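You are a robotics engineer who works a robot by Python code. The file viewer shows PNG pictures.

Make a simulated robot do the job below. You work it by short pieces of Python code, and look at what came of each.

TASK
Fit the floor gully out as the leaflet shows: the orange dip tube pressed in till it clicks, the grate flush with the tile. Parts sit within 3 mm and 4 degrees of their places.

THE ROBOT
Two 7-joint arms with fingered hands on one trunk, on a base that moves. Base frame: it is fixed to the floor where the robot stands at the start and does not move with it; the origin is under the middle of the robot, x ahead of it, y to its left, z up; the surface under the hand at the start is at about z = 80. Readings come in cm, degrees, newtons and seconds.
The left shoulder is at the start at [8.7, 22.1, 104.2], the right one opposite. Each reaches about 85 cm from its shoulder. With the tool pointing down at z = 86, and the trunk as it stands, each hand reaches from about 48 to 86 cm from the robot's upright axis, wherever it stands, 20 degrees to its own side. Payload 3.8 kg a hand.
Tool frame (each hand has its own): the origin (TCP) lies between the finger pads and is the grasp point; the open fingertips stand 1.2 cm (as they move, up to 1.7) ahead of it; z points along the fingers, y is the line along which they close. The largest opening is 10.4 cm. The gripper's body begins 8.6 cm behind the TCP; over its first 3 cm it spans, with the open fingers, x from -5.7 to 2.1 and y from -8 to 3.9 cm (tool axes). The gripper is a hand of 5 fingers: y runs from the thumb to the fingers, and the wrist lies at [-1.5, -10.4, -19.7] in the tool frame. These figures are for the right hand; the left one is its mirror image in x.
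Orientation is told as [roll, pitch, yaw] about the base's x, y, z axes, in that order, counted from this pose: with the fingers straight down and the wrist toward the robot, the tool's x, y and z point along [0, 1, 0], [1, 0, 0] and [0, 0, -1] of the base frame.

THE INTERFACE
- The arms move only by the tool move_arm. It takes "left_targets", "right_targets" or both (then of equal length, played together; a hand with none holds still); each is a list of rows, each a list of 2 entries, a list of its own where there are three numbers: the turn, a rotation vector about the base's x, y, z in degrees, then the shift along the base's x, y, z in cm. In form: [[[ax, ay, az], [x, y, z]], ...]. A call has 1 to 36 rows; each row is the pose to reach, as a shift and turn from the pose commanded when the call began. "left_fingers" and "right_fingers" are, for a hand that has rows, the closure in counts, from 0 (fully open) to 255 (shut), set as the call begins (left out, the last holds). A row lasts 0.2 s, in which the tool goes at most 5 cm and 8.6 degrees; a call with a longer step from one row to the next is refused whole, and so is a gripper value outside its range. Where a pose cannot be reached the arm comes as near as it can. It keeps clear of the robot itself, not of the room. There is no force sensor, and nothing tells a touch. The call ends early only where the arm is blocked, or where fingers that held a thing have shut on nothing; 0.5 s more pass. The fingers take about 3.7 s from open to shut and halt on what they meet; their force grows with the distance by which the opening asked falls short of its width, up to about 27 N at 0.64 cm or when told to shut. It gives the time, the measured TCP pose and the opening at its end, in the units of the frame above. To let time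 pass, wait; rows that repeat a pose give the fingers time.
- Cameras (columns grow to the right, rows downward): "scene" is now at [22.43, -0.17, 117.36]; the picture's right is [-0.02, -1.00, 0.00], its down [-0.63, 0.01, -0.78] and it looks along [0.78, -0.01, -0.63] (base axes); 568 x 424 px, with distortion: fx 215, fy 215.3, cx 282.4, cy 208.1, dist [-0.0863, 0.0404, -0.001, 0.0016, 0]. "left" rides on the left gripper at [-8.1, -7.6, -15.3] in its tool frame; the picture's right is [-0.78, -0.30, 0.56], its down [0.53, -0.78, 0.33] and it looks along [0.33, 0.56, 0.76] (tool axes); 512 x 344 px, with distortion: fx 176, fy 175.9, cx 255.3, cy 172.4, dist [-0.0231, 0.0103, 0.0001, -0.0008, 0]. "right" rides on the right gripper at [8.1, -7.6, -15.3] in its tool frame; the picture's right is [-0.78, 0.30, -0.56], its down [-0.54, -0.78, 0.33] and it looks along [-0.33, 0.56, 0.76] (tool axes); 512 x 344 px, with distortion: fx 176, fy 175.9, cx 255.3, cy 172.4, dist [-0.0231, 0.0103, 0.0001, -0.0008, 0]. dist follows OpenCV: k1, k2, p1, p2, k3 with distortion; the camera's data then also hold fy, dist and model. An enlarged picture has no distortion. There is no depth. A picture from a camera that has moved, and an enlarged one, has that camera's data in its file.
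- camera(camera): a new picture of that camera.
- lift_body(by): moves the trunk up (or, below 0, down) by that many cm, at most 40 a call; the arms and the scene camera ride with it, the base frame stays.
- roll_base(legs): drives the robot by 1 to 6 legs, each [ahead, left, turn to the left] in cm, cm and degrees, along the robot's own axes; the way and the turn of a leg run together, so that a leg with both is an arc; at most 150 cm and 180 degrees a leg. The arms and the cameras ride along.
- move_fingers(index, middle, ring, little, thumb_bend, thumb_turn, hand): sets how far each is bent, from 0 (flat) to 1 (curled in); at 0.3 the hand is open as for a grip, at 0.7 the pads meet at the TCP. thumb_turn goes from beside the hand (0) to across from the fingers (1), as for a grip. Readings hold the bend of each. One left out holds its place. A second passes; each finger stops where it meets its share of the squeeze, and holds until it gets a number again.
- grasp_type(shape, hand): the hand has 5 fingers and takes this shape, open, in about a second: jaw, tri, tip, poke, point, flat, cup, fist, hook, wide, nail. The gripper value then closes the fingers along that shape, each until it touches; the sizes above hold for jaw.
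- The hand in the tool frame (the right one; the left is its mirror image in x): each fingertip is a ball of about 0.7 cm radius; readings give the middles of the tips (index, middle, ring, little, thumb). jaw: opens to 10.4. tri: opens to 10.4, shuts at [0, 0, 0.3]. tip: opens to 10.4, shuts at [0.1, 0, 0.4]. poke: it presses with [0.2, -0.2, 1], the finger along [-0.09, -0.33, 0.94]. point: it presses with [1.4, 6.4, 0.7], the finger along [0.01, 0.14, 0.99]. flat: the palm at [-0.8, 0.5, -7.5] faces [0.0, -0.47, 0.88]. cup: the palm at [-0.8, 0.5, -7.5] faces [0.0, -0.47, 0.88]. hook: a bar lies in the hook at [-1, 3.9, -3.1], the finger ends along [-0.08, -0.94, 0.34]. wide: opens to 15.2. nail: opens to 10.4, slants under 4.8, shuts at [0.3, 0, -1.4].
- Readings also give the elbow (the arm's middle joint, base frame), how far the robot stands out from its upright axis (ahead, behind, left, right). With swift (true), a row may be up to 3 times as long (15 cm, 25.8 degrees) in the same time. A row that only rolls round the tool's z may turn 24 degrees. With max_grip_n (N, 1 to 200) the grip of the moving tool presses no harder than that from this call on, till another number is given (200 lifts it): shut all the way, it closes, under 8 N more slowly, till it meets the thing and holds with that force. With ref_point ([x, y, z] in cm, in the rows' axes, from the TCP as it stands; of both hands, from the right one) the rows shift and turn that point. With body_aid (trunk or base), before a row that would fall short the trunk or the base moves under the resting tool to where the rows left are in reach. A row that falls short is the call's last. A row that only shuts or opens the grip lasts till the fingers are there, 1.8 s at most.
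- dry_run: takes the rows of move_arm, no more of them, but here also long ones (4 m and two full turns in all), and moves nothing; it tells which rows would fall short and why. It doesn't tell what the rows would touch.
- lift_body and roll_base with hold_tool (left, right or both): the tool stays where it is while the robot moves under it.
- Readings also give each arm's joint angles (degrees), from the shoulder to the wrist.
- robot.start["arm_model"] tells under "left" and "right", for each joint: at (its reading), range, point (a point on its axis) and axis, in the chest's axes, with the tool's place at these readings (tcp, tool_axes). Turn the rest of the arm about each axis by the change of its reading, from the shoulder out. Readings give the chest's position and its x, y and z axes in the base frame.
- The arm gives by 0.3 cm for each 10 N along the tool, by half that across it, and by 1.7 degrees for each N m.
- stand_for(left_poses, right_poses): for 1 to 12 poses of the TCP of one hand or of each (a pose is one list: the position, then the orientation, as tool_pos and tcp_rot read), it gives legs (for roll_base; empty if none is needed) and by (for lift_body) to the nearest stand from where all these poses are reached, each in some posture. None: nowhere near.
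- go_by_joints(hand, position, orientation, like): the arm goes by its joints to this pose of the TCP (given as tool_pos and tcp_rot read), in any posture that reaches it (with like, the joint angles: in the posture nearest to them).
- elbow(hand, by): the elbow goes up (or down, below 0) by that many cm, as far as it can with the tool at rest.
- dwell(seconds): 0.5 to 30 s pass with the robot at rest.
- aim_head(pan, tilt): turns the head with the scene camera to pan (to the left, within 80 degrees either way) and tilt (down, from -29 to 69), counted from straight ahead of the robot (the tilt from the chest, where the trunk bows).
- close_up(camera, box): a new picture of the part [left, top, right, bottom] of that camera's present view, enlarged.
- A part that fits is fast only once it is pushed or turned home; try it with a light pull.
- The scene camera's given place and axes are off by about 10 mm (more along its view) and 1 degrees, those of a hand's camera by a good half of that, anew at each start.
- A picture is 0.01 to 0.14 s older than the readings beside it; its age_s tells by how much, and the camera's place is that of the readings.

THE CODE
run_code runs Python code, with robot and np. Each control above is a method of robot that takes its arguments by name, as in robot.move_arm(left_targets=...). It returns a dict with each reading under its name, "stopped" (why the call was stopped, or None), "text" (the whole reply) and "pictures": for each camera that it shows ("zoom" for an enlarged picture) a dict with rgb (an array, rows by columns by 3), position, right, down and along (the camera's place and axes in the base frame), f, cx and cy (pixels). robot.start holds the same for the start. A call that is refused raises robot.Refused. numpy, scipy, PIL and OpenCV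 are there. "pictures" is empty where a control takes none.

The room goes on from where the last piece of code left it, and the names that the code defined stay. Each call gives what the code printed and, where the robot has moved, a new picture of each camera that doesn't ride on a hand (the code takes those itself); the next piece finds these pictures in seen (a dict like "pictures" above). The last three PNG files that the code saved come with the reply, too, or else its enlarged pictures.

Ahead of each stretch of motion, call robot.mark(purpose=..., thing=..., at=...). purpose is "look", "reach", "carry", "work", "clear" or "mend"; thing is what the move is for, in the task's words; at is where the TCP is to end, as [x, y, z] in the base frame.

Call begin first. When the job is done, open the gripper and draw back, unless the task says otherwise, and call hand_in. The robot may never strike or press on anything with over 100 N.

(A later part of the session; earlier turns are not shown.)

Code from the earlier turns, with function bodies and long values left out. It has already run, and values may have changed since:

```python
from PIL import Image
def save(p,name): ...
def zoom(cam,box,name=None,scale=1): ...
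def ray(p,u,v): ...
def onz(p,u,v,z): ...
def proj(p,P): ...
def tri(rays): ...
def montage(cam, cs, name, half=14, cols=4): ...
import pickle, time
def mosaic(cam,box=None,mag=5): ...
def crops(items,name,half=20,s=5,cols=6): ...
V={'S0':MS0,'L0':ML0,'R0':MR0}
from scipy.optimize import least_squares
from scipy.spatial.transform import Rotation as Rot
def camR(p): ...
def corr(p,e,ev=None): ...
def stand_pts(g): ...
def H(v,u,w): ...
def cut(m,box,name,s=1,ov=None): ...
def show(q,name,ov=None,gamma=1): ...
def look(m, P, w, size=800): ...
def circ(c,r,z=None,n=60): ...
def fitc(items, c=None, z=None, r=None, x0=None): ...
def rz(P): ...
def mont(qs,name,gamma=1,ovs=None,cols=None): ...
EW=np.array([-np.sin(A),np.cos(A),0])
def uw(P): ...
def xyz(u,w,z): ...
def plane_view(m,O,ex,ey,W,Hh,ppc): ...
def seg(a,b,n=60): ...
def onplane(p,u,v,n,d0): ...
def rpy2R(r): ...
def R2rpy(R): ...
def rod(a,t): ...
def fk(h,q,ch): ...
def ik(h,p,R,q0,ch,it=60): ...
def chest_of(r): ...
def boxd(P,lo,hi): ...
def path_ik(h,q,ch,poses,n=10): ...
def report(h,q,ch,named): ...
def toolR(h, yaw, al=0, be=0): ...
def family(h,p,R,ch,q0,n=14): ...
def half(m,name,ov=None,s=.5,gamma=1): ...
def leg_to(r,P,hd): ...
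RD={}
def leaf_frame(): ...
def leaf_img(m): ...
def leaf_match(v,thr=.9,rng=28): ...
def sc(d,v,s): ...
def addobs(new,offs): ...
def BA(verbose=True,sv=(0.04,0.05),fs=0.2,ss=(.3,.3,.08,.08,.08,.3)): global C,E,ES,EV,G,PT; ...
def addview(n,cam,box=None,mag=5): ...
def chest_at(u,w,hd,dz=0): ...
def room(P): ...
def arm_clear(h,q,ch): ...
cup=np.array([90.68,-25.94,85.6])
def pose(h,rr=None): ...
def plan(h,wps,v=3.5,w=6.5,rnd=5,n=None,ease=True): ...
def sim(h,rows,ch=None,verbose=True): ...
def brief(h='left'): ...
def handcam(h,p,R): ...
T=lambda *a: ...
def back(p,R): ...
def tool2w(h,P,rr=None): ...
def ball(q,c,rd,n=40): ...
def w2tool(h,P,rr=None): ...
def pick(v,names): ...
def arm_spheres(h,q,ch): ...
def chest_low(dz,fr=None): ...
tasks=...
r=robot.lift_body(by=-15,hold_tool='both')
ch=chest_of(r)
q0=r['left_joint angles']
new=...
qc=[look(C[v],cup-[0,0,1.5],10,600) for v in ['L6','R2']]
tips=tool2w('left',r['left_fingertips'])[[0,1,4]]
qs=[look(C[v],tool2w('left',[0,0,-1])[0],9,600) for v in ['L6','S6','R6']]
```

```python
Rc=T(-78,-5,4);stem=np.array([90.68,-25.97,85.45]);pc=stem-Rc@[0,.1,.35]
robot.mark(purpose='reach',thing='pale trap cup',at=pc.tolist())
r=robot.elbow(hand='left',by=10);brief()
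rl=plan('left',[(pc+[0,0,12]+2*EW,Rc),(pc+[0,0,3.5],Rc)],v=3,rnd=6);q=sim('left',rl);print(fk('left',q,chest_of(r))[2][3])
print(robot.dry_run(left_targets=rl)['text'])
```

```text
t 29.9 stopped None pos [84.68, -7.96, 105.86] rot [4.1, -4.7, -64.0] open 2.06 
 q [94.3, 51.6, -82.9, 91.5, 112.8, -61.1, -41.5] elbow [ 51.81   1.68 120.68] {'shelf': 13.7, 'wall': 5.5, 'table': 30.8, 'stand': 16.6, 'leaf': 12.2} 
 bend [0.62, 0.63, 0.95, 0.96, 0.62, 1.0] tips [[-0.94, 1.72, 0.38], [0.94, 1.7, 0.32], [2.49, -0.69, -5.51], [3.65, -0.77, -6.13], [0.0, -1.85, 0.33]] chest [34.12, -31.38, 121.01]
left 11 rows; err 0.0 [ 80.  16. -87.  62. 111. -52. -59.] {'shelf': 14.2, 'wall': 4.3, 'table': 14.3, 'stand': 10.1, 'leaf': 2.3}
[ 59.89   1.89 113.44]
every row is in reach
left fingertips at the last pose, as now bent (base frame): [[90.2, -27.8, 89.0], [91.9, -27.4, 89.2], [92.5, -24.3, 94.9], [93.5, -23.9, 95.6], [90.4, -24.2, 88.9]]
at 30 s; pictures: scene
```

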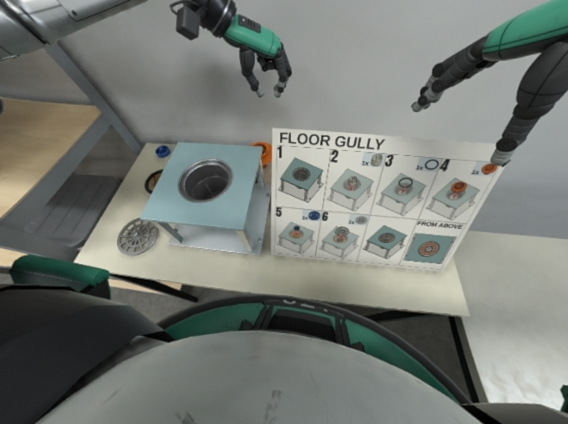

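```python
Rc=T(-81,-5,4);pc=stem-Rc@[0,.1,.35]
rl=plan('left',[(pc+[0,0,13]+2*EW,Rc),(pc+[0,0,4],Rc)],v=3,rnd=6);sim('left',rl)
r=robot.move_arm(left_targets=rl);brief()
def snap(cam,P,w,size=700,mag=6):
    # sharp view aimed at world point P, w cm across
    p=robot.camera(camera=cam)['pictures'][cam];c=corr(p,E[cam]);uv=proj(c,ball(c,np.array(P,float),w*.62))
    W,Hh=(568,424) if cam=='scene' else (512,344)
    box=[max(0,uv[:,0].min()),max(0,uv[:,1].min()),min(W,uv[:,0].max()),min(Hh,uv[:,1].max())]
    m=mosaic(cam,box,mag);q=look(corr(m,E[cam]),P,w,size);q['raw']=m;return q
q1=snap('left',stem+[0,0,1.5],13,800,4);tips=tool2w('left',r['left_fingertips'])[[0,1,4]]
show(q1,'a.png',[circ(stem,2.92,84.8),circ(stem,.69,86.05,12),tips]);
```

```text
left 11 rows; err 0.0 [ 80.  15. -87.  59. 113. -55. -63.] {'shelf': 14.2, 'wall': 3.7, 'table': 14.8, 'stand': 10.2, 'leaf': 2.8}
t 32.5 stopped None pos [90.84, -25.84, 89.95] rot [4.0, -5.3, -81.4] open 2.06 
 q [80.3, 14.9, -86.9, 58.6, 113.5, -54.6, -63.6] elbow [ 58.1  -15.1  113.39] {'shelf': 30.6, 'wall': 3.7, 'table': 14.8, 'stand': 10.2, 'leaf': 3.2} 
 bend [0.62, 0.63, 0.95, 0.96, 0.62, 1.0] tips [[-0.94, 1.72, 0.38], [0.94, 1.7, 0.32], [2.49, -0.69, -5.51], [3.65, -0.77, -6.13], [0.0, -1.85, 0.33]] chest [34.13, -31.38, 121.03]
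at 33 s; pictures: scene, a.png
```

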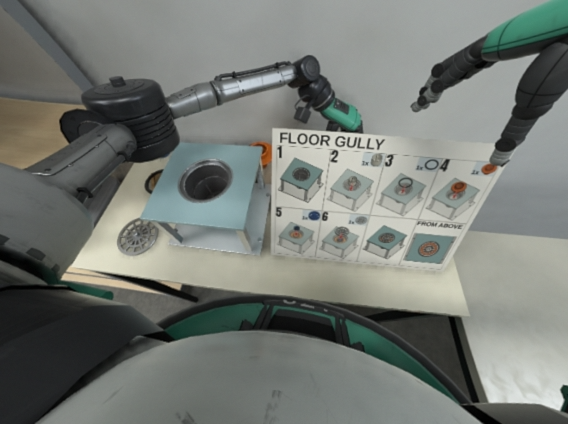

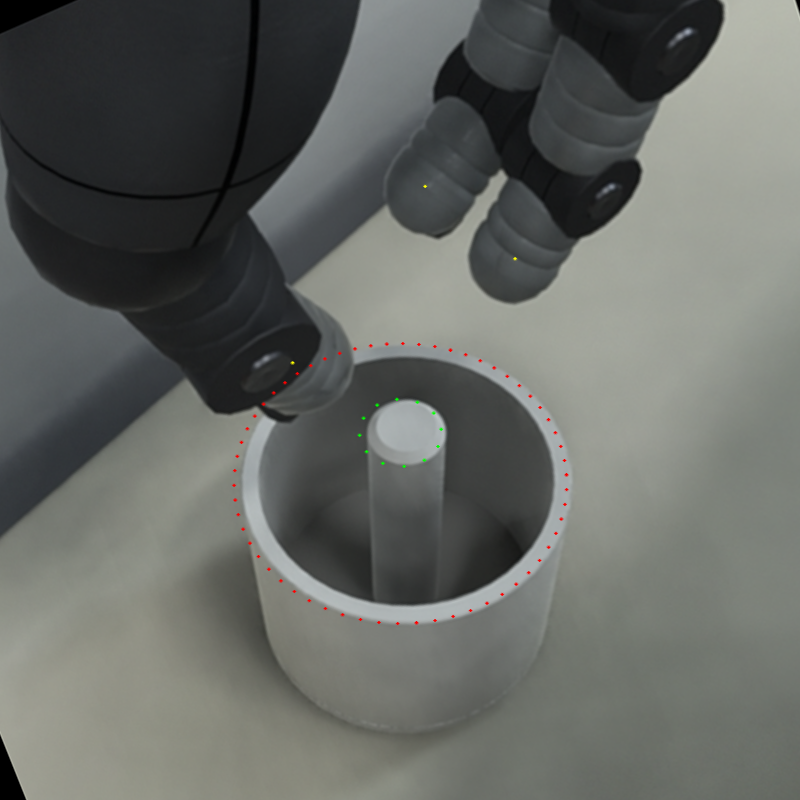

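```python
f=fitc([(q1,[(241,487),(572,483),(406,343),(406,624)])],z=84.8);print(f)
stem[:2]=f[:2];pc=stem-Rc@[0,.1,.35]
rl=plan('left',[(pc,Rc)],v=1.5);sim('left',rl)
r=robot.move_arm(left_targets=rl);brief()
Z=[[[0,0,0],[0,0,0]]]
if not r['stopped']:
    r=robot.move_arm(left_targets=Z,left_fingers=255,max_grip_n=8);brief()
q1=snap('left',stem,11,800,4);tips=tool2w('left',r['left_fingertips'])[[0,1,4]];print(tips)
show(q1,'a.png',[circ(stem,2.9,84.8),circ(stem,.69,86.05,12),tips]);
```

```text
[ 90.61 -26.06  84.8    2.92   0.01]
left 5 rows; err 0.0 [ 77.  13. -88.  55. 113. -52. -67.] {'shelf': 30.7, 'wall': 3.7, 'table': 10.6, 'stand': 7.8, 'leaf': 3.2}
t 33.9 stopped None pos [90.55, -25.81, 85.63] rot [3.8, -4.7, -81.2] open 2.06 
 q [76.0, 12.9, -86.6, 54.6, 112.2, -53.1, -67.2] elbow [ 57.7  -16.23 111.69] {'shelf': 31.6, 'wall': 4.1, 'table': 10.5, 'stand': 7.7, 'leaf': 3.2} 
 bend [0.62, 0.63, 0.95, 0.96, 0.62, 1.0] tips [[-0.94, 1.72, 0.38], [0.94, 1.7, 0.32], [2.49, -0.69, -5.51], [3.65, -0.77, -6.13], [0.0, -1.85, 0.33]] chest [34.12, -31.37, 121.03]
t 35.5 stopped None pos [90.54, -25.85, 85.66] rot [3.8, -4.7, -81.4] open 0.0 
 q [76.0, 12.9, -86.6, 54.7, 112.2, -53.0, -67.1] elbow [ 57.7  -16.23 111.69] {'shelf': 31.6, 'wall': 4.1, 'table': 10.5, 'stand': 7.7, 'leaf': 3.2} 
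 bend [0.7, 0.71, 0.96, 0.98, 0.7, 1.0] tips [[-0.76, 0.33, 0.38], [0.96, 0.32, 0.31], [2.5, -0.76, -5.72], [3.66, -0.78, -6.37], [0.0, -0.51, 0.26]] chest [34.13, -31.38, 121.03]
[[ 89.87 -26.32  85.26]
 [ 91.56 -26.04  85.44]
 [ 90.48 -25.37  85.36]]
at 35 s; pictures: scene, a.png
```

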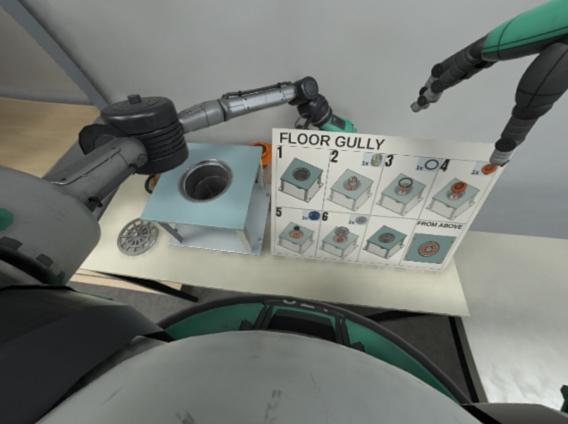

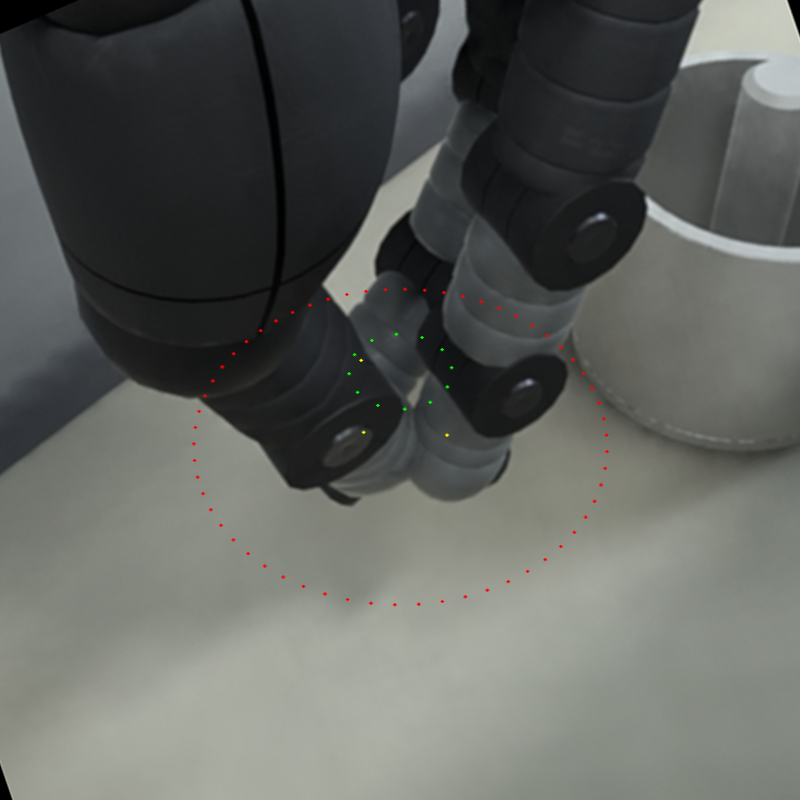

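```python
q1=snap('left',stem-7*EW-[0,0,2],20,1000,3)
show(q1,'a.png');
```

```text
at 35 s; pictures: a.png
```

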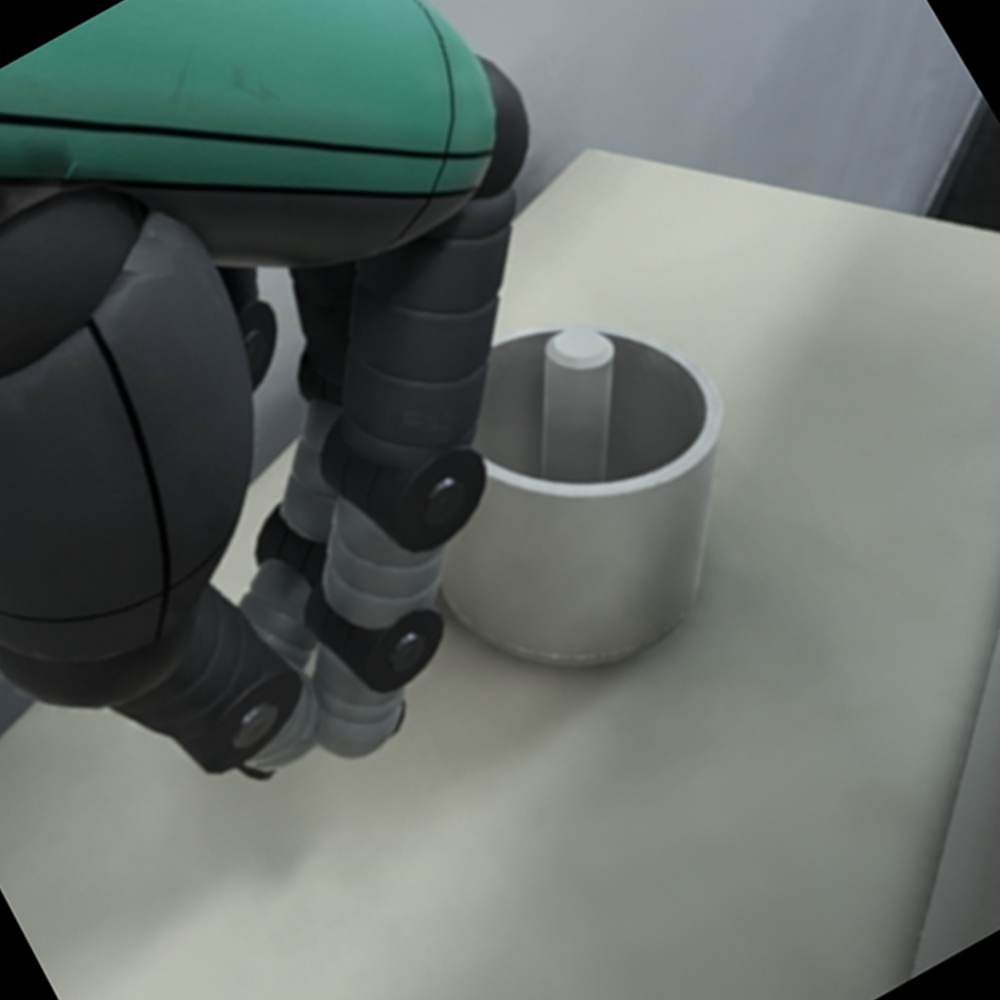

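```python
f=fitc([(q1,[(723,408),(577,496),(580,325),(490,480),(690,471),(680,353),(500,341)])],z=84.8);print(f,uw(f[:3]))
print(fitc([(q1,[(546,349),(614,349),(580,368)])],c=f[:2],x0=86),fitc([(q1,[(570,665),(680,622),(470,628)])],c=f[:2],r=2.85,x0=80))
stem=np.r_[f[:2],85.5]
def chest_z(z):
    x,y,hd=r['robot x, y, heading'];fr=np.interp(z,[105.2,121.1,128,136.4],[1,.29,0,0])
    Rz=Rot.from_euler('z',hd,degrees=True).as_matrix()
    return (np.array([x,y,0])+Rz@np.array([-3+7.9*fr,0,z]),Rz@Rot.from_euler('y',15.7*fr,degrees=True).as_matrix())
print(chest_z(121.03)[0],r['chest position'])
t0=time.time()
for h,yaws,seeds in [('left',[-90,-75,-55,-30,0],[r['left_joint angles']]),('right',[70,85,100,115],[[84,22,-125,47,145,-42,-87],[84,22,-125,47,-35,42,93]])]:
  for cz in [121,112]:
    ch=chest_z(cz);res=[]
    for yaw in yaws:
      for al,be in [(-5,4),(5,0),(5,-10),(-5,-10),(12,0)]:
        R=toolR(h,yaw,al,be)
        for q0 in seeds:
            F=family(h,stem+[0,0,.35],R,ch,q0,7)
            if F:
                cl=[arm_clear(h,q,ch) for q in F];i=int(np.argmax([c['leaf'] for c in cl]));res.append((cl[i]['leaf'],cl[i]['wall'],yaw,al,be,F[i].round(0)))
    print(h,cz);[print('  ',x) for x in sorted(res,key=lambda x:-min(x[0],x[1]+1))[:9]]
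print(time.time()-t0)
```

```text
[ 92.21 -34.88  84.8    2.88   0.08] [ 79.32 -58.55  84.8 ]
[ 92.21 -34.88  86.14   0.66   0.05] [ 92.21 -34.88  80.18   2.85   0.05]
[ 34.01 -31.55 121.03] [34.13, -31.38, 121.03]
left 121
   (1.8, 3.6, -30, 5, -10, array([  96.,   -6., -126.,   52.,  121.,  -30.,    9.]))
   (1.6, 5.4, -75, -5, 4, array([  93.,   -7., -129.,   44.,  163.,  -36.,  -74.]))
   (1.5, 4.2, 0, 12, 0, array([ 101.,  -22., -141.,   46.,  114.,  -43.,   54.]))
   (1.4, 4.3, -55, 12, 0, array([  88.,  -15., -116.,   31.,  119.,  -50.,  -27.]))
   (1.4, 4.0, -30, 12, 0, array([  91.,  -12., -116.,   44.,  100.,  -46.,   15.]))
   (1.3, 4.8, -75, 5, 0, array([  89.,  -20., -137.,   21.,  163.,  -53.,  -66.]))
   (1.3, 3.2, -55, 5, -10, array([  89.,  -16., -130.,   25.,  155.,  -49.,  -43.]))
   (1.2, 4.6, -55, 5, 0, array([  90.,   -7., -115.,   45.,  117.,  -39.,  -24.]))
   (1.1, 3.7, -55, -5, -10, array([  91.,   -4., -124.,   45.,  155.,  -33.,  -47.]))
left 112
   (3.0, 3.2, -55, 5, -10, array([ 117.,   -7., -131.,   56.,  158.,  -41.,  -32.]))
   (2.9, 4.7, -75, 5, 0, array([ 116.,   -8., -130.,   55.,  157.,  -45.,  -53.]))
   (2.5, 4.5, -75, 12, 0, array([ 114.,  -12., -128.,   47.,  148.,  -53.,  -47.]))
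   (2.2, 2.7, -90, 5, 0, array([ 112.,  -12., -130.,   42.,  163.,  -58.,  -72.]))
   (2.2, 5.4, -75, -5, 4, array([ 115.,    2., -125.,   67.,  155.,  -32.,  -59.]))
   (2.1, 3.2, -90, -5, 4, array([ 111.,   -3., -124.,   54.,  163.,  -48.,  -79.]))
   (2.1, 3.2, -90, 12, 0, array([ 112.,  -18., -134.,   36.,  161.,  -62.,  -68.]))
   (2.1, 3.7, -55, -5, -10, array([ 115.,    2., -127.,   68.,  155.,  -29.,  -35.]))
   (1.8, 3.6, -30, 5, -10, array([ 116.,    1., -122.,   71.,  114.,  -34.,   24.]))
right 121
   (4.0, 4.5, 115, 5, 0, array([ 104.,   19., -144.,   55.,  -10.,   60.,   75.]))
   (3.8, 3.1, 100, 5, -10, array([ 101.,   16., -146.,   48.,   -5.,   64.,   90.]))
   (3.7, 4.5, 115, 5, 0, array([ 101.,   22., -137.,   55.,  162.,  -60., -102.]))
   (3.3, 4.9, 115, 12, 0, array([  99.,   24., -127.,   59.,  142.,  -60.,  -90.]))
   (3.3, 4.9, 115, 12, 0, array([  99.,   24., -127.,   59.,  -38.,   60.,   90.]))
   (3.1, 3.2, 85, 5, -10, array([ 103.,   24., -140.,   59.,  -13.,   51.,  105.]))
   (3.0, 3.2, 100, 5, -10, array([  96.,   21., -131.,   48.,  158.,  -65.,  -84.]))
   (2.9, 3.2, 85, 5, -10, array([ 101.,   27., -134.,   59.,  158.,  -52.,  -71.]))
   (2.7, 4.8, 115, -5, 4, array([ 102.,   22., -145.,   54.,    2.,   61.,   62.]))
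right 112
   (3.4, 3.2, 100, 5, -10, array([ 125.,   24., -147.,   69.,   -9.,   62.,   97.]))
   (3.4, 4.5, 115, 5, 0, array([ 127.,   27., -145.,   74.,  -14.,   59.,   83.]))
   (3.3, 4.6, 115, 12, 0, array([ 124.,   29., -135.,   77.,  147.,  -60.,  -84.]))
   (3.3, 4.6, 115, 12, 0, array([ 124.,   29., -135.,   77.,  -33.,   60.,   96.]))
   (2.9, 3.2, 100, 5, -10, array([ 123.,   28., -140.,   69.,  163.,  -62.,  -79.]))
   (2.8, 4.5, 115, 5, 0, array([ 124.,   30., -138.,   74.,  158.,  -60.,  -93.]))
   (2.5, 3.2, 85, 5, -10, array([ 127.,   31., -143.,   78.,  163.,  -51.,  -66.]))
   (2.5, 3.2, 85, 5, -10, array([ 127.,   31., -143.,   78.,  -17.,   51.,  114.]))
   (2.3, 4.7, 100, 5, 0, array([ 128.,   33., -141.,   82.,  158.,  -49.,  -80.]))
1.4584856033325195
at 35 s; pictures: none, as the robot has not moved
```

```python
ch=chest_of(r);_,_,Pj,Ax=fk('left',r['left_joint angles'],ch)
q1=snap('scene',Pj[3]*.35+Pj[5]*.65,44,1320,5)
d=(Pj[3]-Pj[5]);d/=np.linalg.norm(d);nn=np.cross(d,q1['along']);nn/=np.linalg.norm(nn)
ov=[np.array([Pj[5]+d*s+nn*k*sg for s in range(0,33,2) for sg in (1,-1)]) for k in (0,2,3,4)]
img=show(q1,None,ov,.7);Image.fromarray(img[380:1050]).save('a.png');print(nn,Ax[5],q1['along'])
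p=robot.camera(camera='right')['pictures']['right'];Image.fromarray(p['rgb']).resize((1024,688),Image.LANCZOS).save('b.png')
```

```text
[-0.39 -0.39 -0.83] [-0.32 -0.75  0.59] [ 0.73  0.41 -0.54]
at 35 s; pictures: a.png, b.png
```

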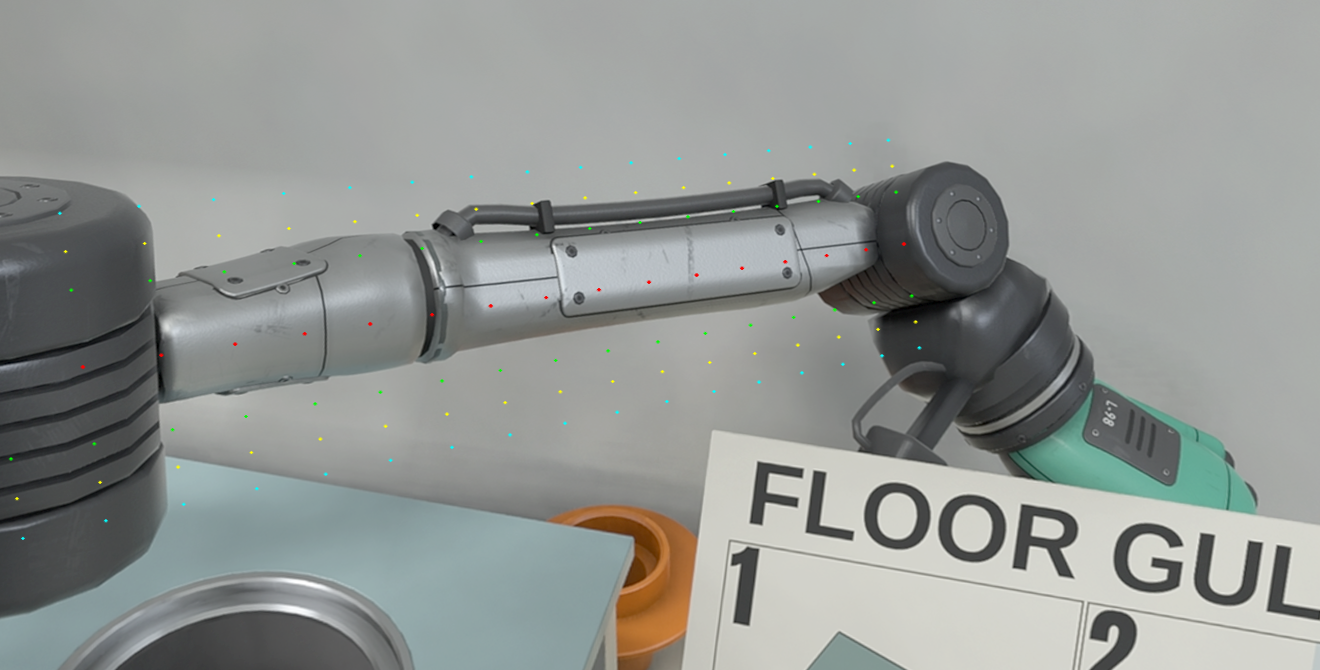

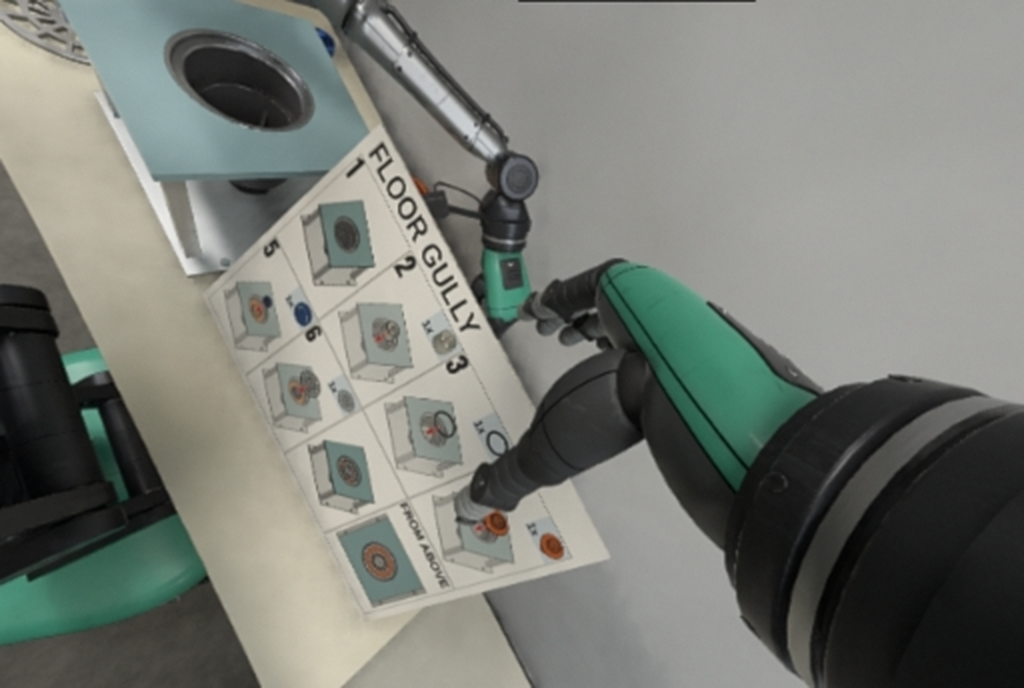

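```python
def arm_spheres(h,q,ch):
    p,R,P,Ax=fk(h,q,ch);s=1 if h=='right' else -1
    T=lambda v:p+R@(np.array(v)*[s,1,1])
    sp=np.vstack([seg(P[1],P[3],6),seg(P[3],P[5],23),seg(P[6],T([-1.5,-4,-12]),4),[T([7.8,-8.6,-16.3])],[T([-1.7,0,-9])],[P[5]+2.3*Ax[5],P[5]-2.3*Ax[5]]])
    rad=np.r_[[6.5,6.5,6.5,5,4.5,7.3],[2.5]*23,[3.3,3.5,3.7,3.7],3,4.2,3,3]
    return sp,rad
q0=np.array(r['left_joint angles']);p0,Ra,_,_=fk('left',q0,ch)
F=sorted(family('left',p0,Ra,ch,q0,9),key=lambda q:fk('left',q,ch)[2][3][2])
for o in [(-75,2,4),(-68,3,3),(-60,3,2)]:
  Rc=T(*o);pc=stem-Rc@[0,0,.35];print(o)
  for q in F[-7:]:
    out=path_ik('left',q,ch,[(p0+[0,0,4],Ra),(pc+[0,0,4],Rc),(pc,Rc)]);qq,e=out[-1]
    print(' ',round(fk('left',q,ch)[2][3][2],1),q.round(0),'->',round(e,2),qq.round(0),round(fk('left',qq,ch)[2][3][2],1),arm_clear('left',out[1][0],ch)['leaf'],arm_clear('left',qq,ch)['leaf'])
```

```text
(-75, 2, 4)
  111.6 [ 76.  13. -87.  55. 112. -53. -67.] -> 0.01 [ 80.  -6. -93.  40. 106. -50. -52.] 113.3 0.7 0.9
  113.0 [ 80.  13. -94.  55. 120. -50. -69.] -> 0.01 [  83.   -6. -100.   40.  115.  -48.  -53.] 114.4 0.7 1.5
  114.4 [  83.   12. -101.   55.  128.  -47.  -71.] -> 0.01 [  86.   -7. -108.   40.  124.  -46.  -55.] 115.4 0.7 2.1
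  115.8 [  87.   12. -108.   55.  137.  -45.  -74.] -> 0.01 [  88.   -8. -115.   40.  133.  -43.  -57.] 116.4 0.7 2.4
  117.1 [  90.   10. -115.   55.  145.  -43.  -77.] -> 0.01 [  91.   -9. -122.   40.  143.  -42.  -60.] 117.4 0.7 2.4
  118.3 [  93.    9. -121.   55.  154.  -42.  -81.] -> 0.01 [  93.  -11. -129.   40.  152.  -41.  -63.] 118.2 0.7 2.4
  119.3 [  95.    7. -127.   55.  163.  -41.  -85.] -> 0.01 [  95.  -13. -135.   40.  162.  -40.  -67.] 118.9 0.7 2.4
(-68, 3, 3)
  111.6 [ 76.  13. -87.  55. 112. -53. -67.] -> 0.01 [ 81.  -5. -96.  43. 103. -47. -40.] 113.7 0.1 1.1
  113.0 [ 80.  13. -94.  55. 120. -50. -69.] -> 0.01 [  85.   -6. -104.   43.  113.  -44.  -42.] 115.0 0.1 1.7
  114.4 [  83.   12. -101.   55.  128.  -47.  -71.] -> 0.01 [  88.   -7. -111.   43.  122.  -42.  -44.] 116.3 0.1 1.7
  115.8 [  87.   12. -108.   55.  137.  -45.  -74.] -> 0.01 [  91.   -8. -119.   43.  132.  -39.  -46.] 117.4 0.1 1.7
  117.1 [  90.   10. -115.   55.  145.  -43.  -77.] -> 0.0 [  94.  -10. -126.   43.  143.  -37.  -50.] 118.5 0.1 1.7
  118.3 [  93.    9. -121.   55.  154.  -42.  -81.] -> 0.0 [  96.  -12. -133.   43.  153.  -36.  -53.] 119.4 0.1 1.7
  119.3 [  95.    7. -127.   55.  163.  -41.  -85.] -> 0.0 [  98.  -14. -139.   43.  163.  -35.  -57.] 120.1 0.1 1.7
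(-60, 3, 2)
  111.6 [ 76.  13. -87.  55. 112. -53. -67.] -> 0.0 [ 83.  -3. -99.  48. 100. -44. -27.] 114.3 -0.5 1.2
  113.0 [ 80.  13. -94.  55. 120. -50. -69.] -> 0.0 [  87.   -4. -108.   48.  110.  -40.  -28.] 115.9 -0.5 1.2
  114.4 [  83.   12. -101.   55.  128.  -47.  -71.] -> 0.0 [  91.   -6. -116.   48.  121.  -37.  -31.] 117.4 -0.5 1.2
  115.8 [  87.   12. -108.   55.  137.  -45.  -74.] -> 0.0 [  94.   -8. -124.   48.  132.  -34.  -34.] 118.7 -0.5 1.2
  117.1 [  90.   10. -115.   55.  145.  -43.  -77.] -> 0.0 [  97.  -10. -131.   48.  143.  -32.  -38.] 119.9 -0.5 1.2
  118.3 [  93.    9. -121.   55.  154.  -42.  -81.] -> 0.0 [  99.  -12. -137.   48.  154.  -30.  -43.] 120.8 -0.5 1.2
  119.3 [  95.    7. -127.   55.  163.  -41.  -85.] -> 0.0 [ 101.  -14. -142.   48.  163.  -30.  -47.] 121.4 -0.5 1.2
at 35 s; pictures: none, as the robot has not moved
```

```python
Rc=T(-78,2,-1);pc=stem-Rc@[0,0,.35]
robot.mark(purpose='mend',thing='pale trap cup',at=pc.tolist())
r=robot.elbow(hand='left',by=5.5);brief()
p0,Ra=pose('left')
rl=plan('left',[(p0+[0,0,4]-1.5*EW,Rc)],v=2.5);sim('left',rl);r=robot.move_arm(left_targets=rl,left_fingers=190)
r=robot.grasp_type(shape='tip',hand='left');brief()
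rl=plan('left',[(pc+[0,0,3.2],Rc)],v=2.5);q=sim('left',rl);report('left',q,chest_of(r),[('c',pc,Rc)])
print(robot.dry_run(left_targets=plan('left',[(pc+[0,0,3.2],Rc),(pc,Rc)],v=2.5,rnd=.1))['text'])
```

```text
t 36.5 stopped None pos [90.38, -26.02, 85.6] rot [3.8, -4.7, -81.2] open 0.0 
 q [89.6, 10.7, -113.9, 55.2, 143.8, -43.3, -76.7] elbow [ 59.02 -17.02 116.88] {'shelf': 32.9, 'wall': 4.5, 'table': 10.5, 'stand': 7.8, 'leaf': 4.7} 
 bend [0.7, 0.71, 0.99, 1.0, 0.7, 1.0] tips [[-0.9, 0.28, 0.35], [0.92, 0.42, 0.23], [2.51, -0.67, -6.1], [3.63, -0.67, -6.71], [-0.02, -0.52, 0.24]] chest [34.14, -31.4, 121.0]
left 4 rows; err 0.0 [  96.    4. -118.   50.  144.  -50.  -64.] {'shelf': 33.4, 'wall': 3.4, 'table': 11.2, 'stand': 8.9, 'leaf': 3.2}
t 38.7 stopped None pos [90.84, -27.43, 89.54] rot [-0.7, 1.8, -78.1] open 9.21 
 q [92.2, 5.8, -109.2, 50.7, 132.7, -52.4, -60.6] elbow [ 59.15 -20.05 118.88] {'shelf': 35.1, 'wall': 3.4, 'table': 14.4, 'stand': 14.1, 'leaf': 3.2} 
 bend [0.31, 0.91, 0.95, 0.96, 0.34, 0.98] tips [[-0.28, 5.87, 0.29], [0.95, -0.34, -4.34], [2.51, -0.74, -5.56], [3.71, -0.82, -6.17], [-0.06, -5.87, 0.24]] chest [34.13, -31.39, 121.04]
left 6 rows; err 0.0 [  88.  -12. -108.   28.  134.  -57.  -62.] {'shelf': 35.4, 'wall': 3.4, 'table': 13.9, 'stand': 13.6, 'leaf': 2.6}
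  l c err 0.0 [  81.  -20. -107.   11.  134.  -60.  -71.] elbow [ 54. -32. 114.] {'wall': 4.4, 'leaf': 1.0}
every row is in reach
left fingertips at the last pose, as now bent (base frame): [[93.3, -40.6, 85.5], [93.2, -34.6, 90.6], [94.7, -33.9, 91.5], [95.8, -33.5, 92.1], [91.0, -29.0, 86.0]]
at 39 s; pictures: scene
```

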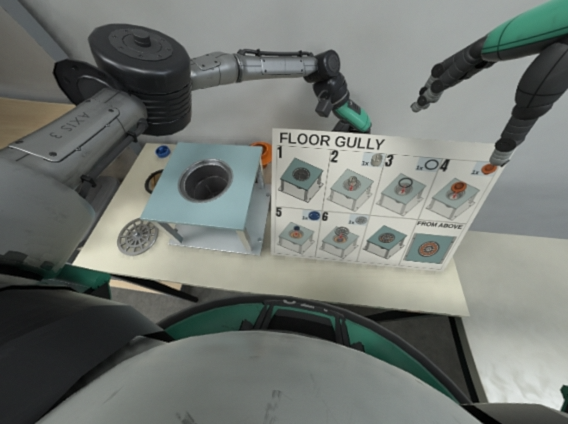

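```python
ch=chest_of(r)
for o in [(-75,0,4),(-78,-2,4),(-80,-3,5),(-75,-3,2),(-72,-2,1),(-78,0,6)]:
    Rc=T(*o);pc=stem-Rc@[0,0,.35]
    out=path_ik('left',r['left_joint angles'],ch,[(pc+[0,0,2.5],Rc),(pc,Rc)])
    for q,e in out:
        sp,rad=arm_spheres('left',q,ch);c=room(sp)['leaf']-rad;print(o,round(e,2),q.round(0),'elbow %.1f forearm %.1f cam %.1f'%(c[5],c[6:29].min(),c[33]))
```

```text
(-75, 0, 4) 0.01 [  90.   -4. -111.   45.  130.  -43.  -55.] elbow 8.5 forearm 4.1 cam 1.3
(-75, 0, 4) 0.0 [  87.   -6. -111.   41.  130.  -43.  -58.] elbow 7.2 forearm 2.2 cam 2.6
(-78, -2, 4) 0.01 [  89.   -4. -108.   44.  132.  -45.  -61.] elbow 8.1 forearm 3.7 cam 1.9
(-78, -2, 4) 0.0 [  85.   -6. -108.   39.  132.  -45.  -64.] elbow 6.9 forearm 1.7 cam 3.2
(-80, -3, 5) 0.01 [  88.   -3. -107.   44.  132.  -45.  -65.] elbow 8.1 forearm 3.5 cam 2.2
(-80, -3, 5) 0.0 [  85.   -5. -107.   40.  132.  -45.  -68.] elbow 6.9 forearm 1.6 cam 3.4
(-75, -3, 2) 0.01 [  88.   -3. -108.   44.  132.  -45.  -59.] elbow 8.2 forearm 3.6 cam 1.9
(-75, -3, 2) 0.0 [  85.   -5. -108.   40.  132.  -44.  -62.] elbow 6.9 forearm 1.6 cam 3.2
(-72, -2, 1) 0.01 [  89.   -4. -110.   44.  132.  -43.  -54.] elbow 8.3 forearm 3.9 cam 1.6
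(-72, -2, 1) 0.0 [  86.   -5. -110.   40.  132.  -43.  -57.] elbow 7.1 forearm 1.9 cam 2.9
(-78, 0, 6) 0.01 [  90.   -4. -110.   46.  130.  -43.  -58.] elbow 8.6 forearm 4.1 cam 1.4
(-78, 0, 6) 0.0 [  87.   -6. -110.   42.  130.  -43.  -61.] elbow 7.3 forearm 2.2 cam 2.7
at 39 s; pictures: none, as the robot has not moved
```

```python
Rc=T(-77,0,4);pc=stem-Rc@[0,0,.35]
rl=plan('left',[(pc+[0,0,2.6],Rc)],v=.9);sim('left',rl)
r=robot.move_arm(left_targets=rl,left_fingers=200);brief()
q1=snap('left',stem+[0,0,1],12,800,4);tips=tool2w('left',r['left_fingertips'])[[0,4]]
show(q1,'a.png',[circ(stem,2.9,84.8),circ(stem,.69,86.05,12),tips]);
p=robot.camera(camera='right')['pictures']['right'];Image.fromarray(p['rgb']).resize((1024,688),Image.LANCZOS).save('b.png')
```

```text
left 11 rows; err 0.0 [  90.   -5. -110.   44.  131.  -46.  -58.] {'shelf': 35.2, 'wall': 3.4, 'table': 13.5, 'stand': 14.3, 'leaf': 1.5}
t 41.4 stopped None pos [92.19, -34.91, 88.58] rot [3.8, 0.2, -77.1] open 2.29 
 q [87.2, -4.3, -103.4, 43.0, 122.4, -47.9, -56.0] elbow [ 58.22 -24.89 116.25] {'shelf': 36.4, 'wall': 5.3, 'table': 13.5, 'stand': 13.4, 'leaf': 1.6} 
 bend [0.61, 0.93, 0.95, 0.96, 0.61, 1.0] tips [[0.04, 1.81, 0.36], [0.9, -0.41, -4.72], [2.51, -0.72, -5.46], [3.61, -0.82, -6.18], [0.01, -1.88, 0.31]] chest [34.15, -31.38, 121.0]
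at 41 s; pictures: scene, a.png, b.png
```

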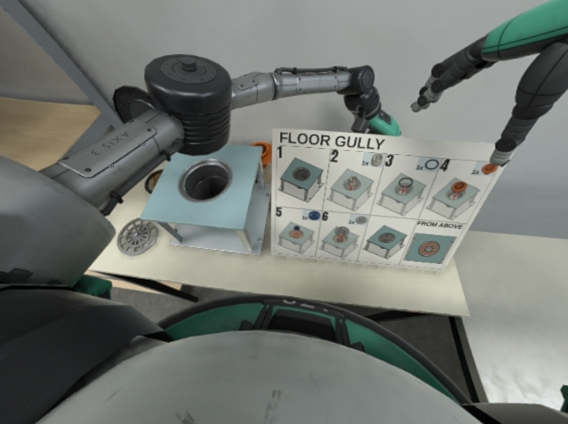

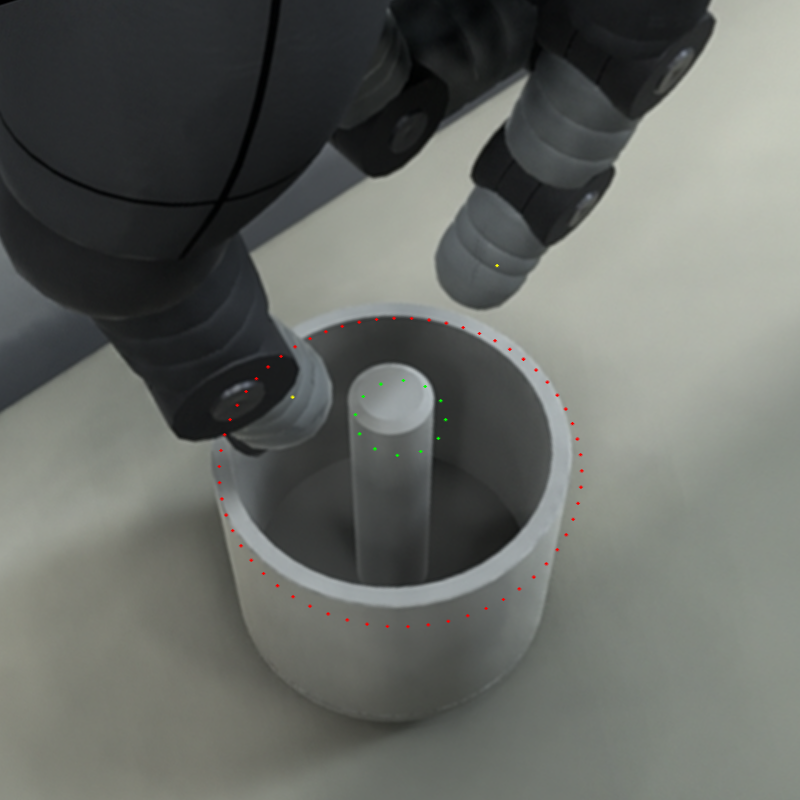

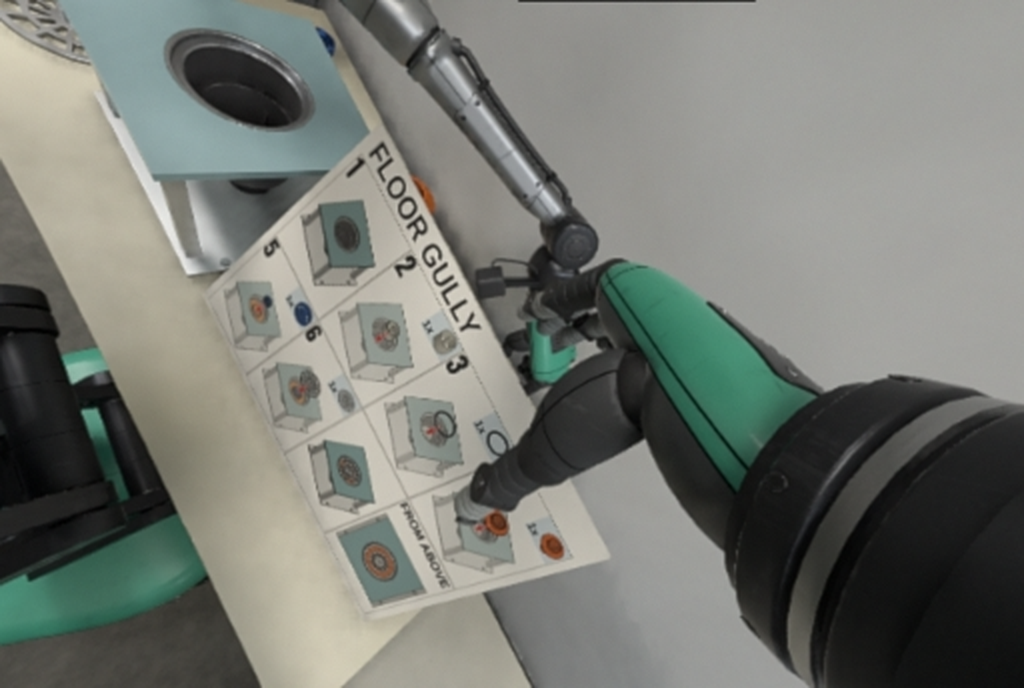

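```python
from scipy.ndimage import map_coordinates, gaussian_filter
def edge_pts(q,c,rad,z,arcs=None,srch=12,pol=0,n=90,sig=1.2,minmag=1.5,N=None):
    # strongest edge along the image normal of a projected circle
    g=gaussian_filter(q['rgb'].astype(float),(sig,sig,0));P=circ(c,rad,z,n);uv=proj(q,P);cc=proj(q,[c[0],c[1],z])[0];out=[]
    tg=np.roll(uv,-1,0)-np.roll(uv,1,0);nr=np.c_[tg[:,1],-tg[:,0]];nr/=np.linalg.norm(nr,axis=1)[:,None];nr*=np.sign(((uv-cc)*nr).sum(1))[:,None]
    for p,nv in zip(uv,nr):
        ang=np.degrees(np.arctan2(cc[1]-p[1],p[0]-cc[0]))
        if arcs and not any((ang-a)%360<=(b-a) for a,b in arcs): continue
        s=np.arange(-srch,srch+.01,.25);xy=p+np.outer(s,nv)
        if xy.min()<1 or xy[:,0].max()>g.shape[1]-2 or xy[:,1].max()>g.shape[0]-2: continue
        pr=np.stack([map_coordinates(g[...,k],[xy[:,1],xy[:,0]],order=1) for k in range(3)],1);d=gaussian_filter(np.gradient(pr,.25,axis=0),(2,0))
        m=np.linalg.norm(d,axis=1)/1.7 if pol==0 else pol*d.mean(1);i=np.argmax(m)
        if m[i]>minmag and 0<i<len(s)-1: out.append(tuple(xy[i]))
    return out
def fitr(items,c=None,z=None,r=None,x0=None):
    def un(x):
        x=list(x);cc=c if c is not None else (x.pop(0),x.pop(0));zz=z if z is not None else x.pop(0);rr=r if r is not None else x.pop(0);return cc,zz,rr
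    O,D=map(np.array,zip(*[ray(q,u,v) for q,uv in items for u,v in uv]))
    at=lambda zz:(O+D*((zz-O[:,2])/D[:,2])[:,None])[:,:2]
    def res(x):
        cc,zz,rr=un(x);return np.linalg.norm(at(zz)-np.array(cc[:2]),axis=1)-rr
    z0=z if z is not None else x0;m=at(z0).mean(0)
    x=([] if c is not None else list(m))+([] if z is not None else [z0])+([] if r is not None else [np.linalg.norm(at(z0)-m,axis=1).mean()])
    s=least_squares(res,x,loss='soft_l1',f_scale=.03);s=least_squares(res,s.x,loss='cauchy',f_scale=.015);cc,zz,rr=un(s.x)
    return np.array([cc[0],cc[1],zz,rr,np.median(np.abs(s.fun)),len(s.fun)])
def dots(q,pts,z): return np.array([onz(q,u,v,z) for u,v in pts])
f=fitc([(q1,[(212,462),(571,455),(391,303),(391,607)])],z=84.8)
pts=edge_pts(q1,f,2.9,84.8,[(185,475)],5,-1,minmag=.8);print(fitr([(q1,pts)],z=84.8),fitr([(q1,pts)],r=2.9,x0=85),fitr([(q1,pts)],r=2.92,x0=85))
pts2=edge_pts(q1,f,2.62,84.8,[(185,475)],6,1);print(fitr([(q1,pts2)],z=84.8))
ch=chest_of(r);p0,Ra,_,_=fk('left',r['left_joint angles'],ch)
for q in sorted(family('left',p0,Ra,ch,r['left_joint angles'],4),key=lambda q:fk('left',q,ch)[2][3][2])[-5:]:
    (qq,e),=path_ik('left',q,ch,[(p0+[.3,-.2,-2.7],Ra)]);print(fk('left',q,ch)[2][3][2],qq.round(0),arm_clear('left',qq,ch))
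```

```text
[ 92.57 -34.92  84.8    2.9    0.01  61.  ] [ 92.57 -34.92  84.8    2.9    0.01  61.  ] [ 92.64 -34.95  84.68   2.92   0.01  61.  ]
[ 92.59 -34.9   84.8    2.6    0.    69.  ]
116.253622921245 [  83.   -8. -103.   36.  123.  -48.  -60.] {'shelf': 36.4, 'wall': 5.1, 'table': 10.8, 'stand': 11.6, 'leaf': 1.5}
117.36194321328259 [  86.   -8. -110.   36.  131.  -46.  -62.] {'shelf': 36.4, 'wall': 5.1, 'table': 10.8, 'stand': 12.5, 'leaf': 2.0}
118.39527906541079 [  88.   -9. -117.   36.  140.  -45.  -64.] {'shelf': 36.4, 'wall': 5.1, 'table': 10.8, 'stand': 13.3, 'leaf': 2.4}
119.3430517465088 [  90.  -11. -123.   36.  149.  -43.  -67.] {'shelf': 36.4, 'wall': 5.1, 'table': 10.8, 'stand': 14.0, 'leaf': 2.8}
120.19864933227296 [  92.  -12. -130.   36.  158.  -42.  -70.] {'shelf': 36.4, 'wall': 5.1, 'table': 10.8, 'stand': 14.7, 'leaf': 3.1}
at 41 s; pictures: none, as the robot has not moved
```

```python
r=robot.elbow(hand='left',by=2.5);brief()
def cupfix(c,name='a.png'):
    q=snap('left',np.r_[c[:2],86],11,800,4)
    f=fitr([(q,edge_pts(q,c,2.6,84.8,[(185,475)],17,1))],z=84.8,r=2.6)
    f=fitr([(q,edge_pts(q,f,2.6,84.8,[(185,475)],6,1))],z=84.8)
    tips=tool2w('left',r['left_fingertips'])[[0,4]];show(q,name,[circ(f,2.6,84.8),circ(f,.69,86.05,12),tips]);print('cup',f,'stem top in tool',w2tool('left',np.r_[f[:2],86.05]));return f
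f=cupfix([92.58,-34.91]);stem=np.r_[f[:2],85.45];pc=stem-Rc@[.02,-.04,.35]
rl=plan('left',[(pc+[0,0,1.7],Rc),(pc,Rc)],v=1,rnd=.5);sim('left',rl)
r=robot.move_arm(left_targets=rl);brief();f=cupfix(f,'b.png')
```

```text
t 42.3 stopped None pos [92.15, -34.95, 88.58] rot [3.8, 0.2, -77.1] open 2.3 
 q [93.1, -6.3, -117.3, 43.4, 140.5, -43.7, -60.7] elbow [ 57.95 -25.66 118.3 ] {'shelf': 36.7, 'wall': 5.3, 'table': 13.6, 'stand': 15.7, 'leaf': 1.5} 
 bend [0.61, 0.93, 0.95, 0.96, 0.61, 1.0] tips [[0.04, 1.81, 0.36], [0.9, -0.41, -4.72], [2.51, -0.7, -5.55], [3.61, -0.82, -6.18], [0.01, -1.88, 0.31]] chest [34.24, -31.62, 121.01]
cup [ 92.55 -34.87  84.8    2.6    0.    69.  ] stem top in tool [0.24 0.02 2.55]
left 5 rows; err 0.0 [  88.   -9. -117.   37.  141.  -44.  -64.] {'shelf': 36.7, 'wall': 5.0, 'table': 10.8, 'stand': 13.4, 'leaf': 1.7}
t 43.5 stopped None pos [92.5, -34.85, 85.85] rot [4.1, 0.2, -77.1] open 2.3 
 q [86.4, -8.1, -111.2, 36.7, 133.0, -45.5, -62.6] elbow [ 57.43 -26.64 115.34] {'shelf': 36.4, 'wall': 5.0, 'table': 10.7, 'stand': 12.6, 'leaf': 2.0} 
 bend [0.61, 0.93, 0.95, 0.96, 0.61, 1.0] tips [[0.04, 1.81, 0.36], [0.9, -0.41, -4.72], [2.51, -0.7, -5.55], [3.61, -0.82, -6.18], [0.01, -1.88, 0.31]] chest [34.14, -31.36, 120.93]
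cup [ 92.41 -35.08  84.8    2.61   0.    59.  ] stem top in tool [-0.12  0.2  -0.21]
at 44 s; pictures: scene, a.png, b.png
```

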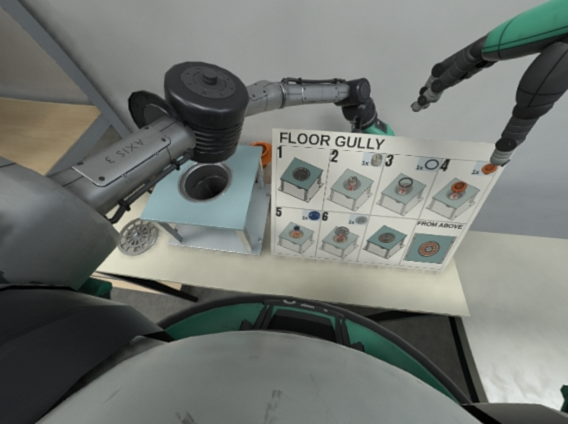

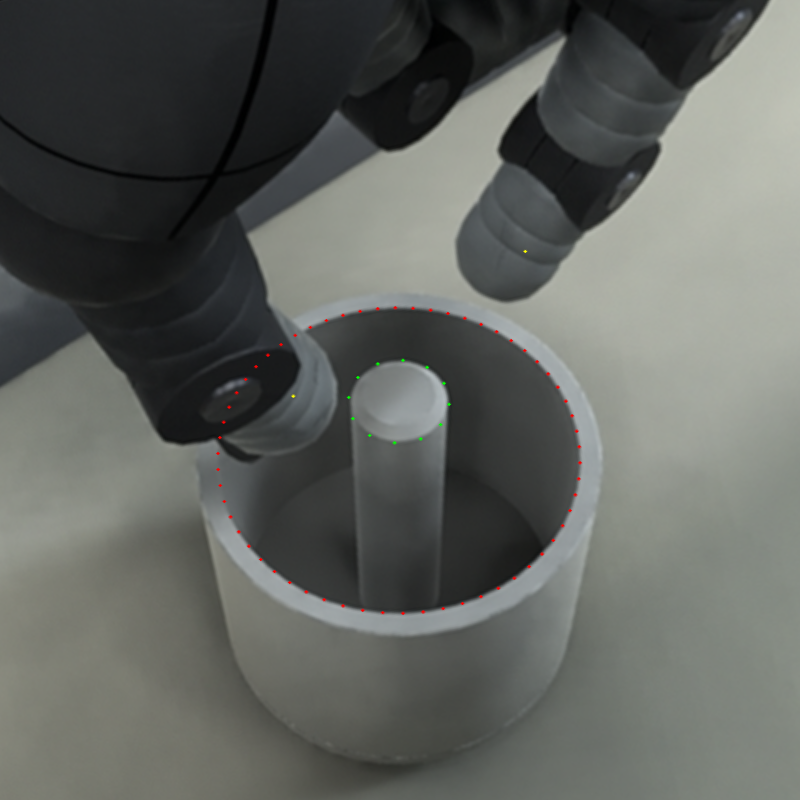

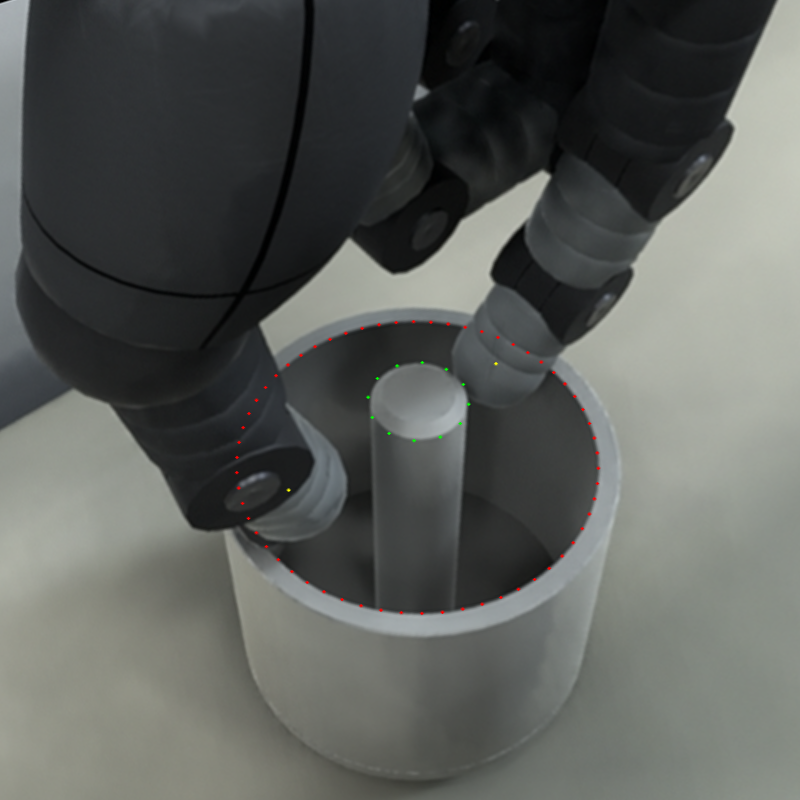

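```python
def mount(h):
    Ps=[];Rs=[]
    for v in V:
        if V[v]['cam']==h:
            p,R=pose(h,RD.get(v,robot.start));Ps.append((np.array(V[v]['position'])-p)@R);Rs.append(R.T@camR(V[v]))
    Rm=Rot.from_matrix(Rs).mean();print(np.array(Ps),(Rot.from_matrix(Rs)*Rm.inv()).as_rotvec(degrees=True));return np.mean(Ps,0),Rm.as_matrix()
MT={h:mount(h) for h in ['left','right']};print(MT)
for i in range(3):
    rr=robot.camera(camera='left');p=rr['pictures']['left'];print(p['position'],w2tool('left',p['position']),[k for k in rr.keys()])
```

```text
[[ -8.21  -7.51 -15.32]
 [ -8.05  -7.59 -15.36]
 [ -8.17  -7.65 -15.16]
 [ -7.94  -7.7  -15.25]
 [ -8.    -7.82 -15.08]
 [ -8.05  -7.73 -15.29]] [[ 0.05 -0.1  -0.05]
 [ 0.01 -0.02  0.07]
 [ 0.04  0.04  0.01]
 [ 0.01  0.07  0.03]
 [-0.04  0.02  0.04]
 [-0.07 -0.02 -0.1 ]]
[[  8.15  -7.69 -15.3 ]
 [  8.24  -7.63 -15.31]
 [  8.11  -7.53 -15.22]
 [  8.04  -7.6  -15.24]
 [  8.22  -7.62 -15.3 ]] [[ 0.05  0.18 -0.17]
 [-0.04 -0.14  0.17]
 [ 0.03 -0.05  0.01]
 [-0.01  0.02  0.06]
 [-0.03 -0.   -0.07]]
{'left': (array([ -8.07,  -7.67, -15.24]), array([[-0.78,  0.53,  0.33],
       [-0.3 , -0.78,  0.56],
       [ 0.56,  0.33,  0.76]])), 'right': (array([  8.15,  -7.62, -15.28]), array([[-0.78, -0.53, -0.33],
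       [ 0.3 , -0.78,  0.56],
       [-0.56,  0.33,  0.76]]))}
[ 81.87 -29.53 100.44] [ -8.11  -7.61 -15.18] ['stopped', 'text', 'taken', 'pictures']
[ 81.87 -29.53 100.44] [ -8.11  -7.61 -15.18] ['stopped', 'text', 'taken', 'pictures']
[ 81.87 -29.53 100.44] [ -8.11  -7.61 -15.18] ['stopped', 'text', 'taken', 'pictures']
at 44 s; pictures: none, as the robot has not moved
```

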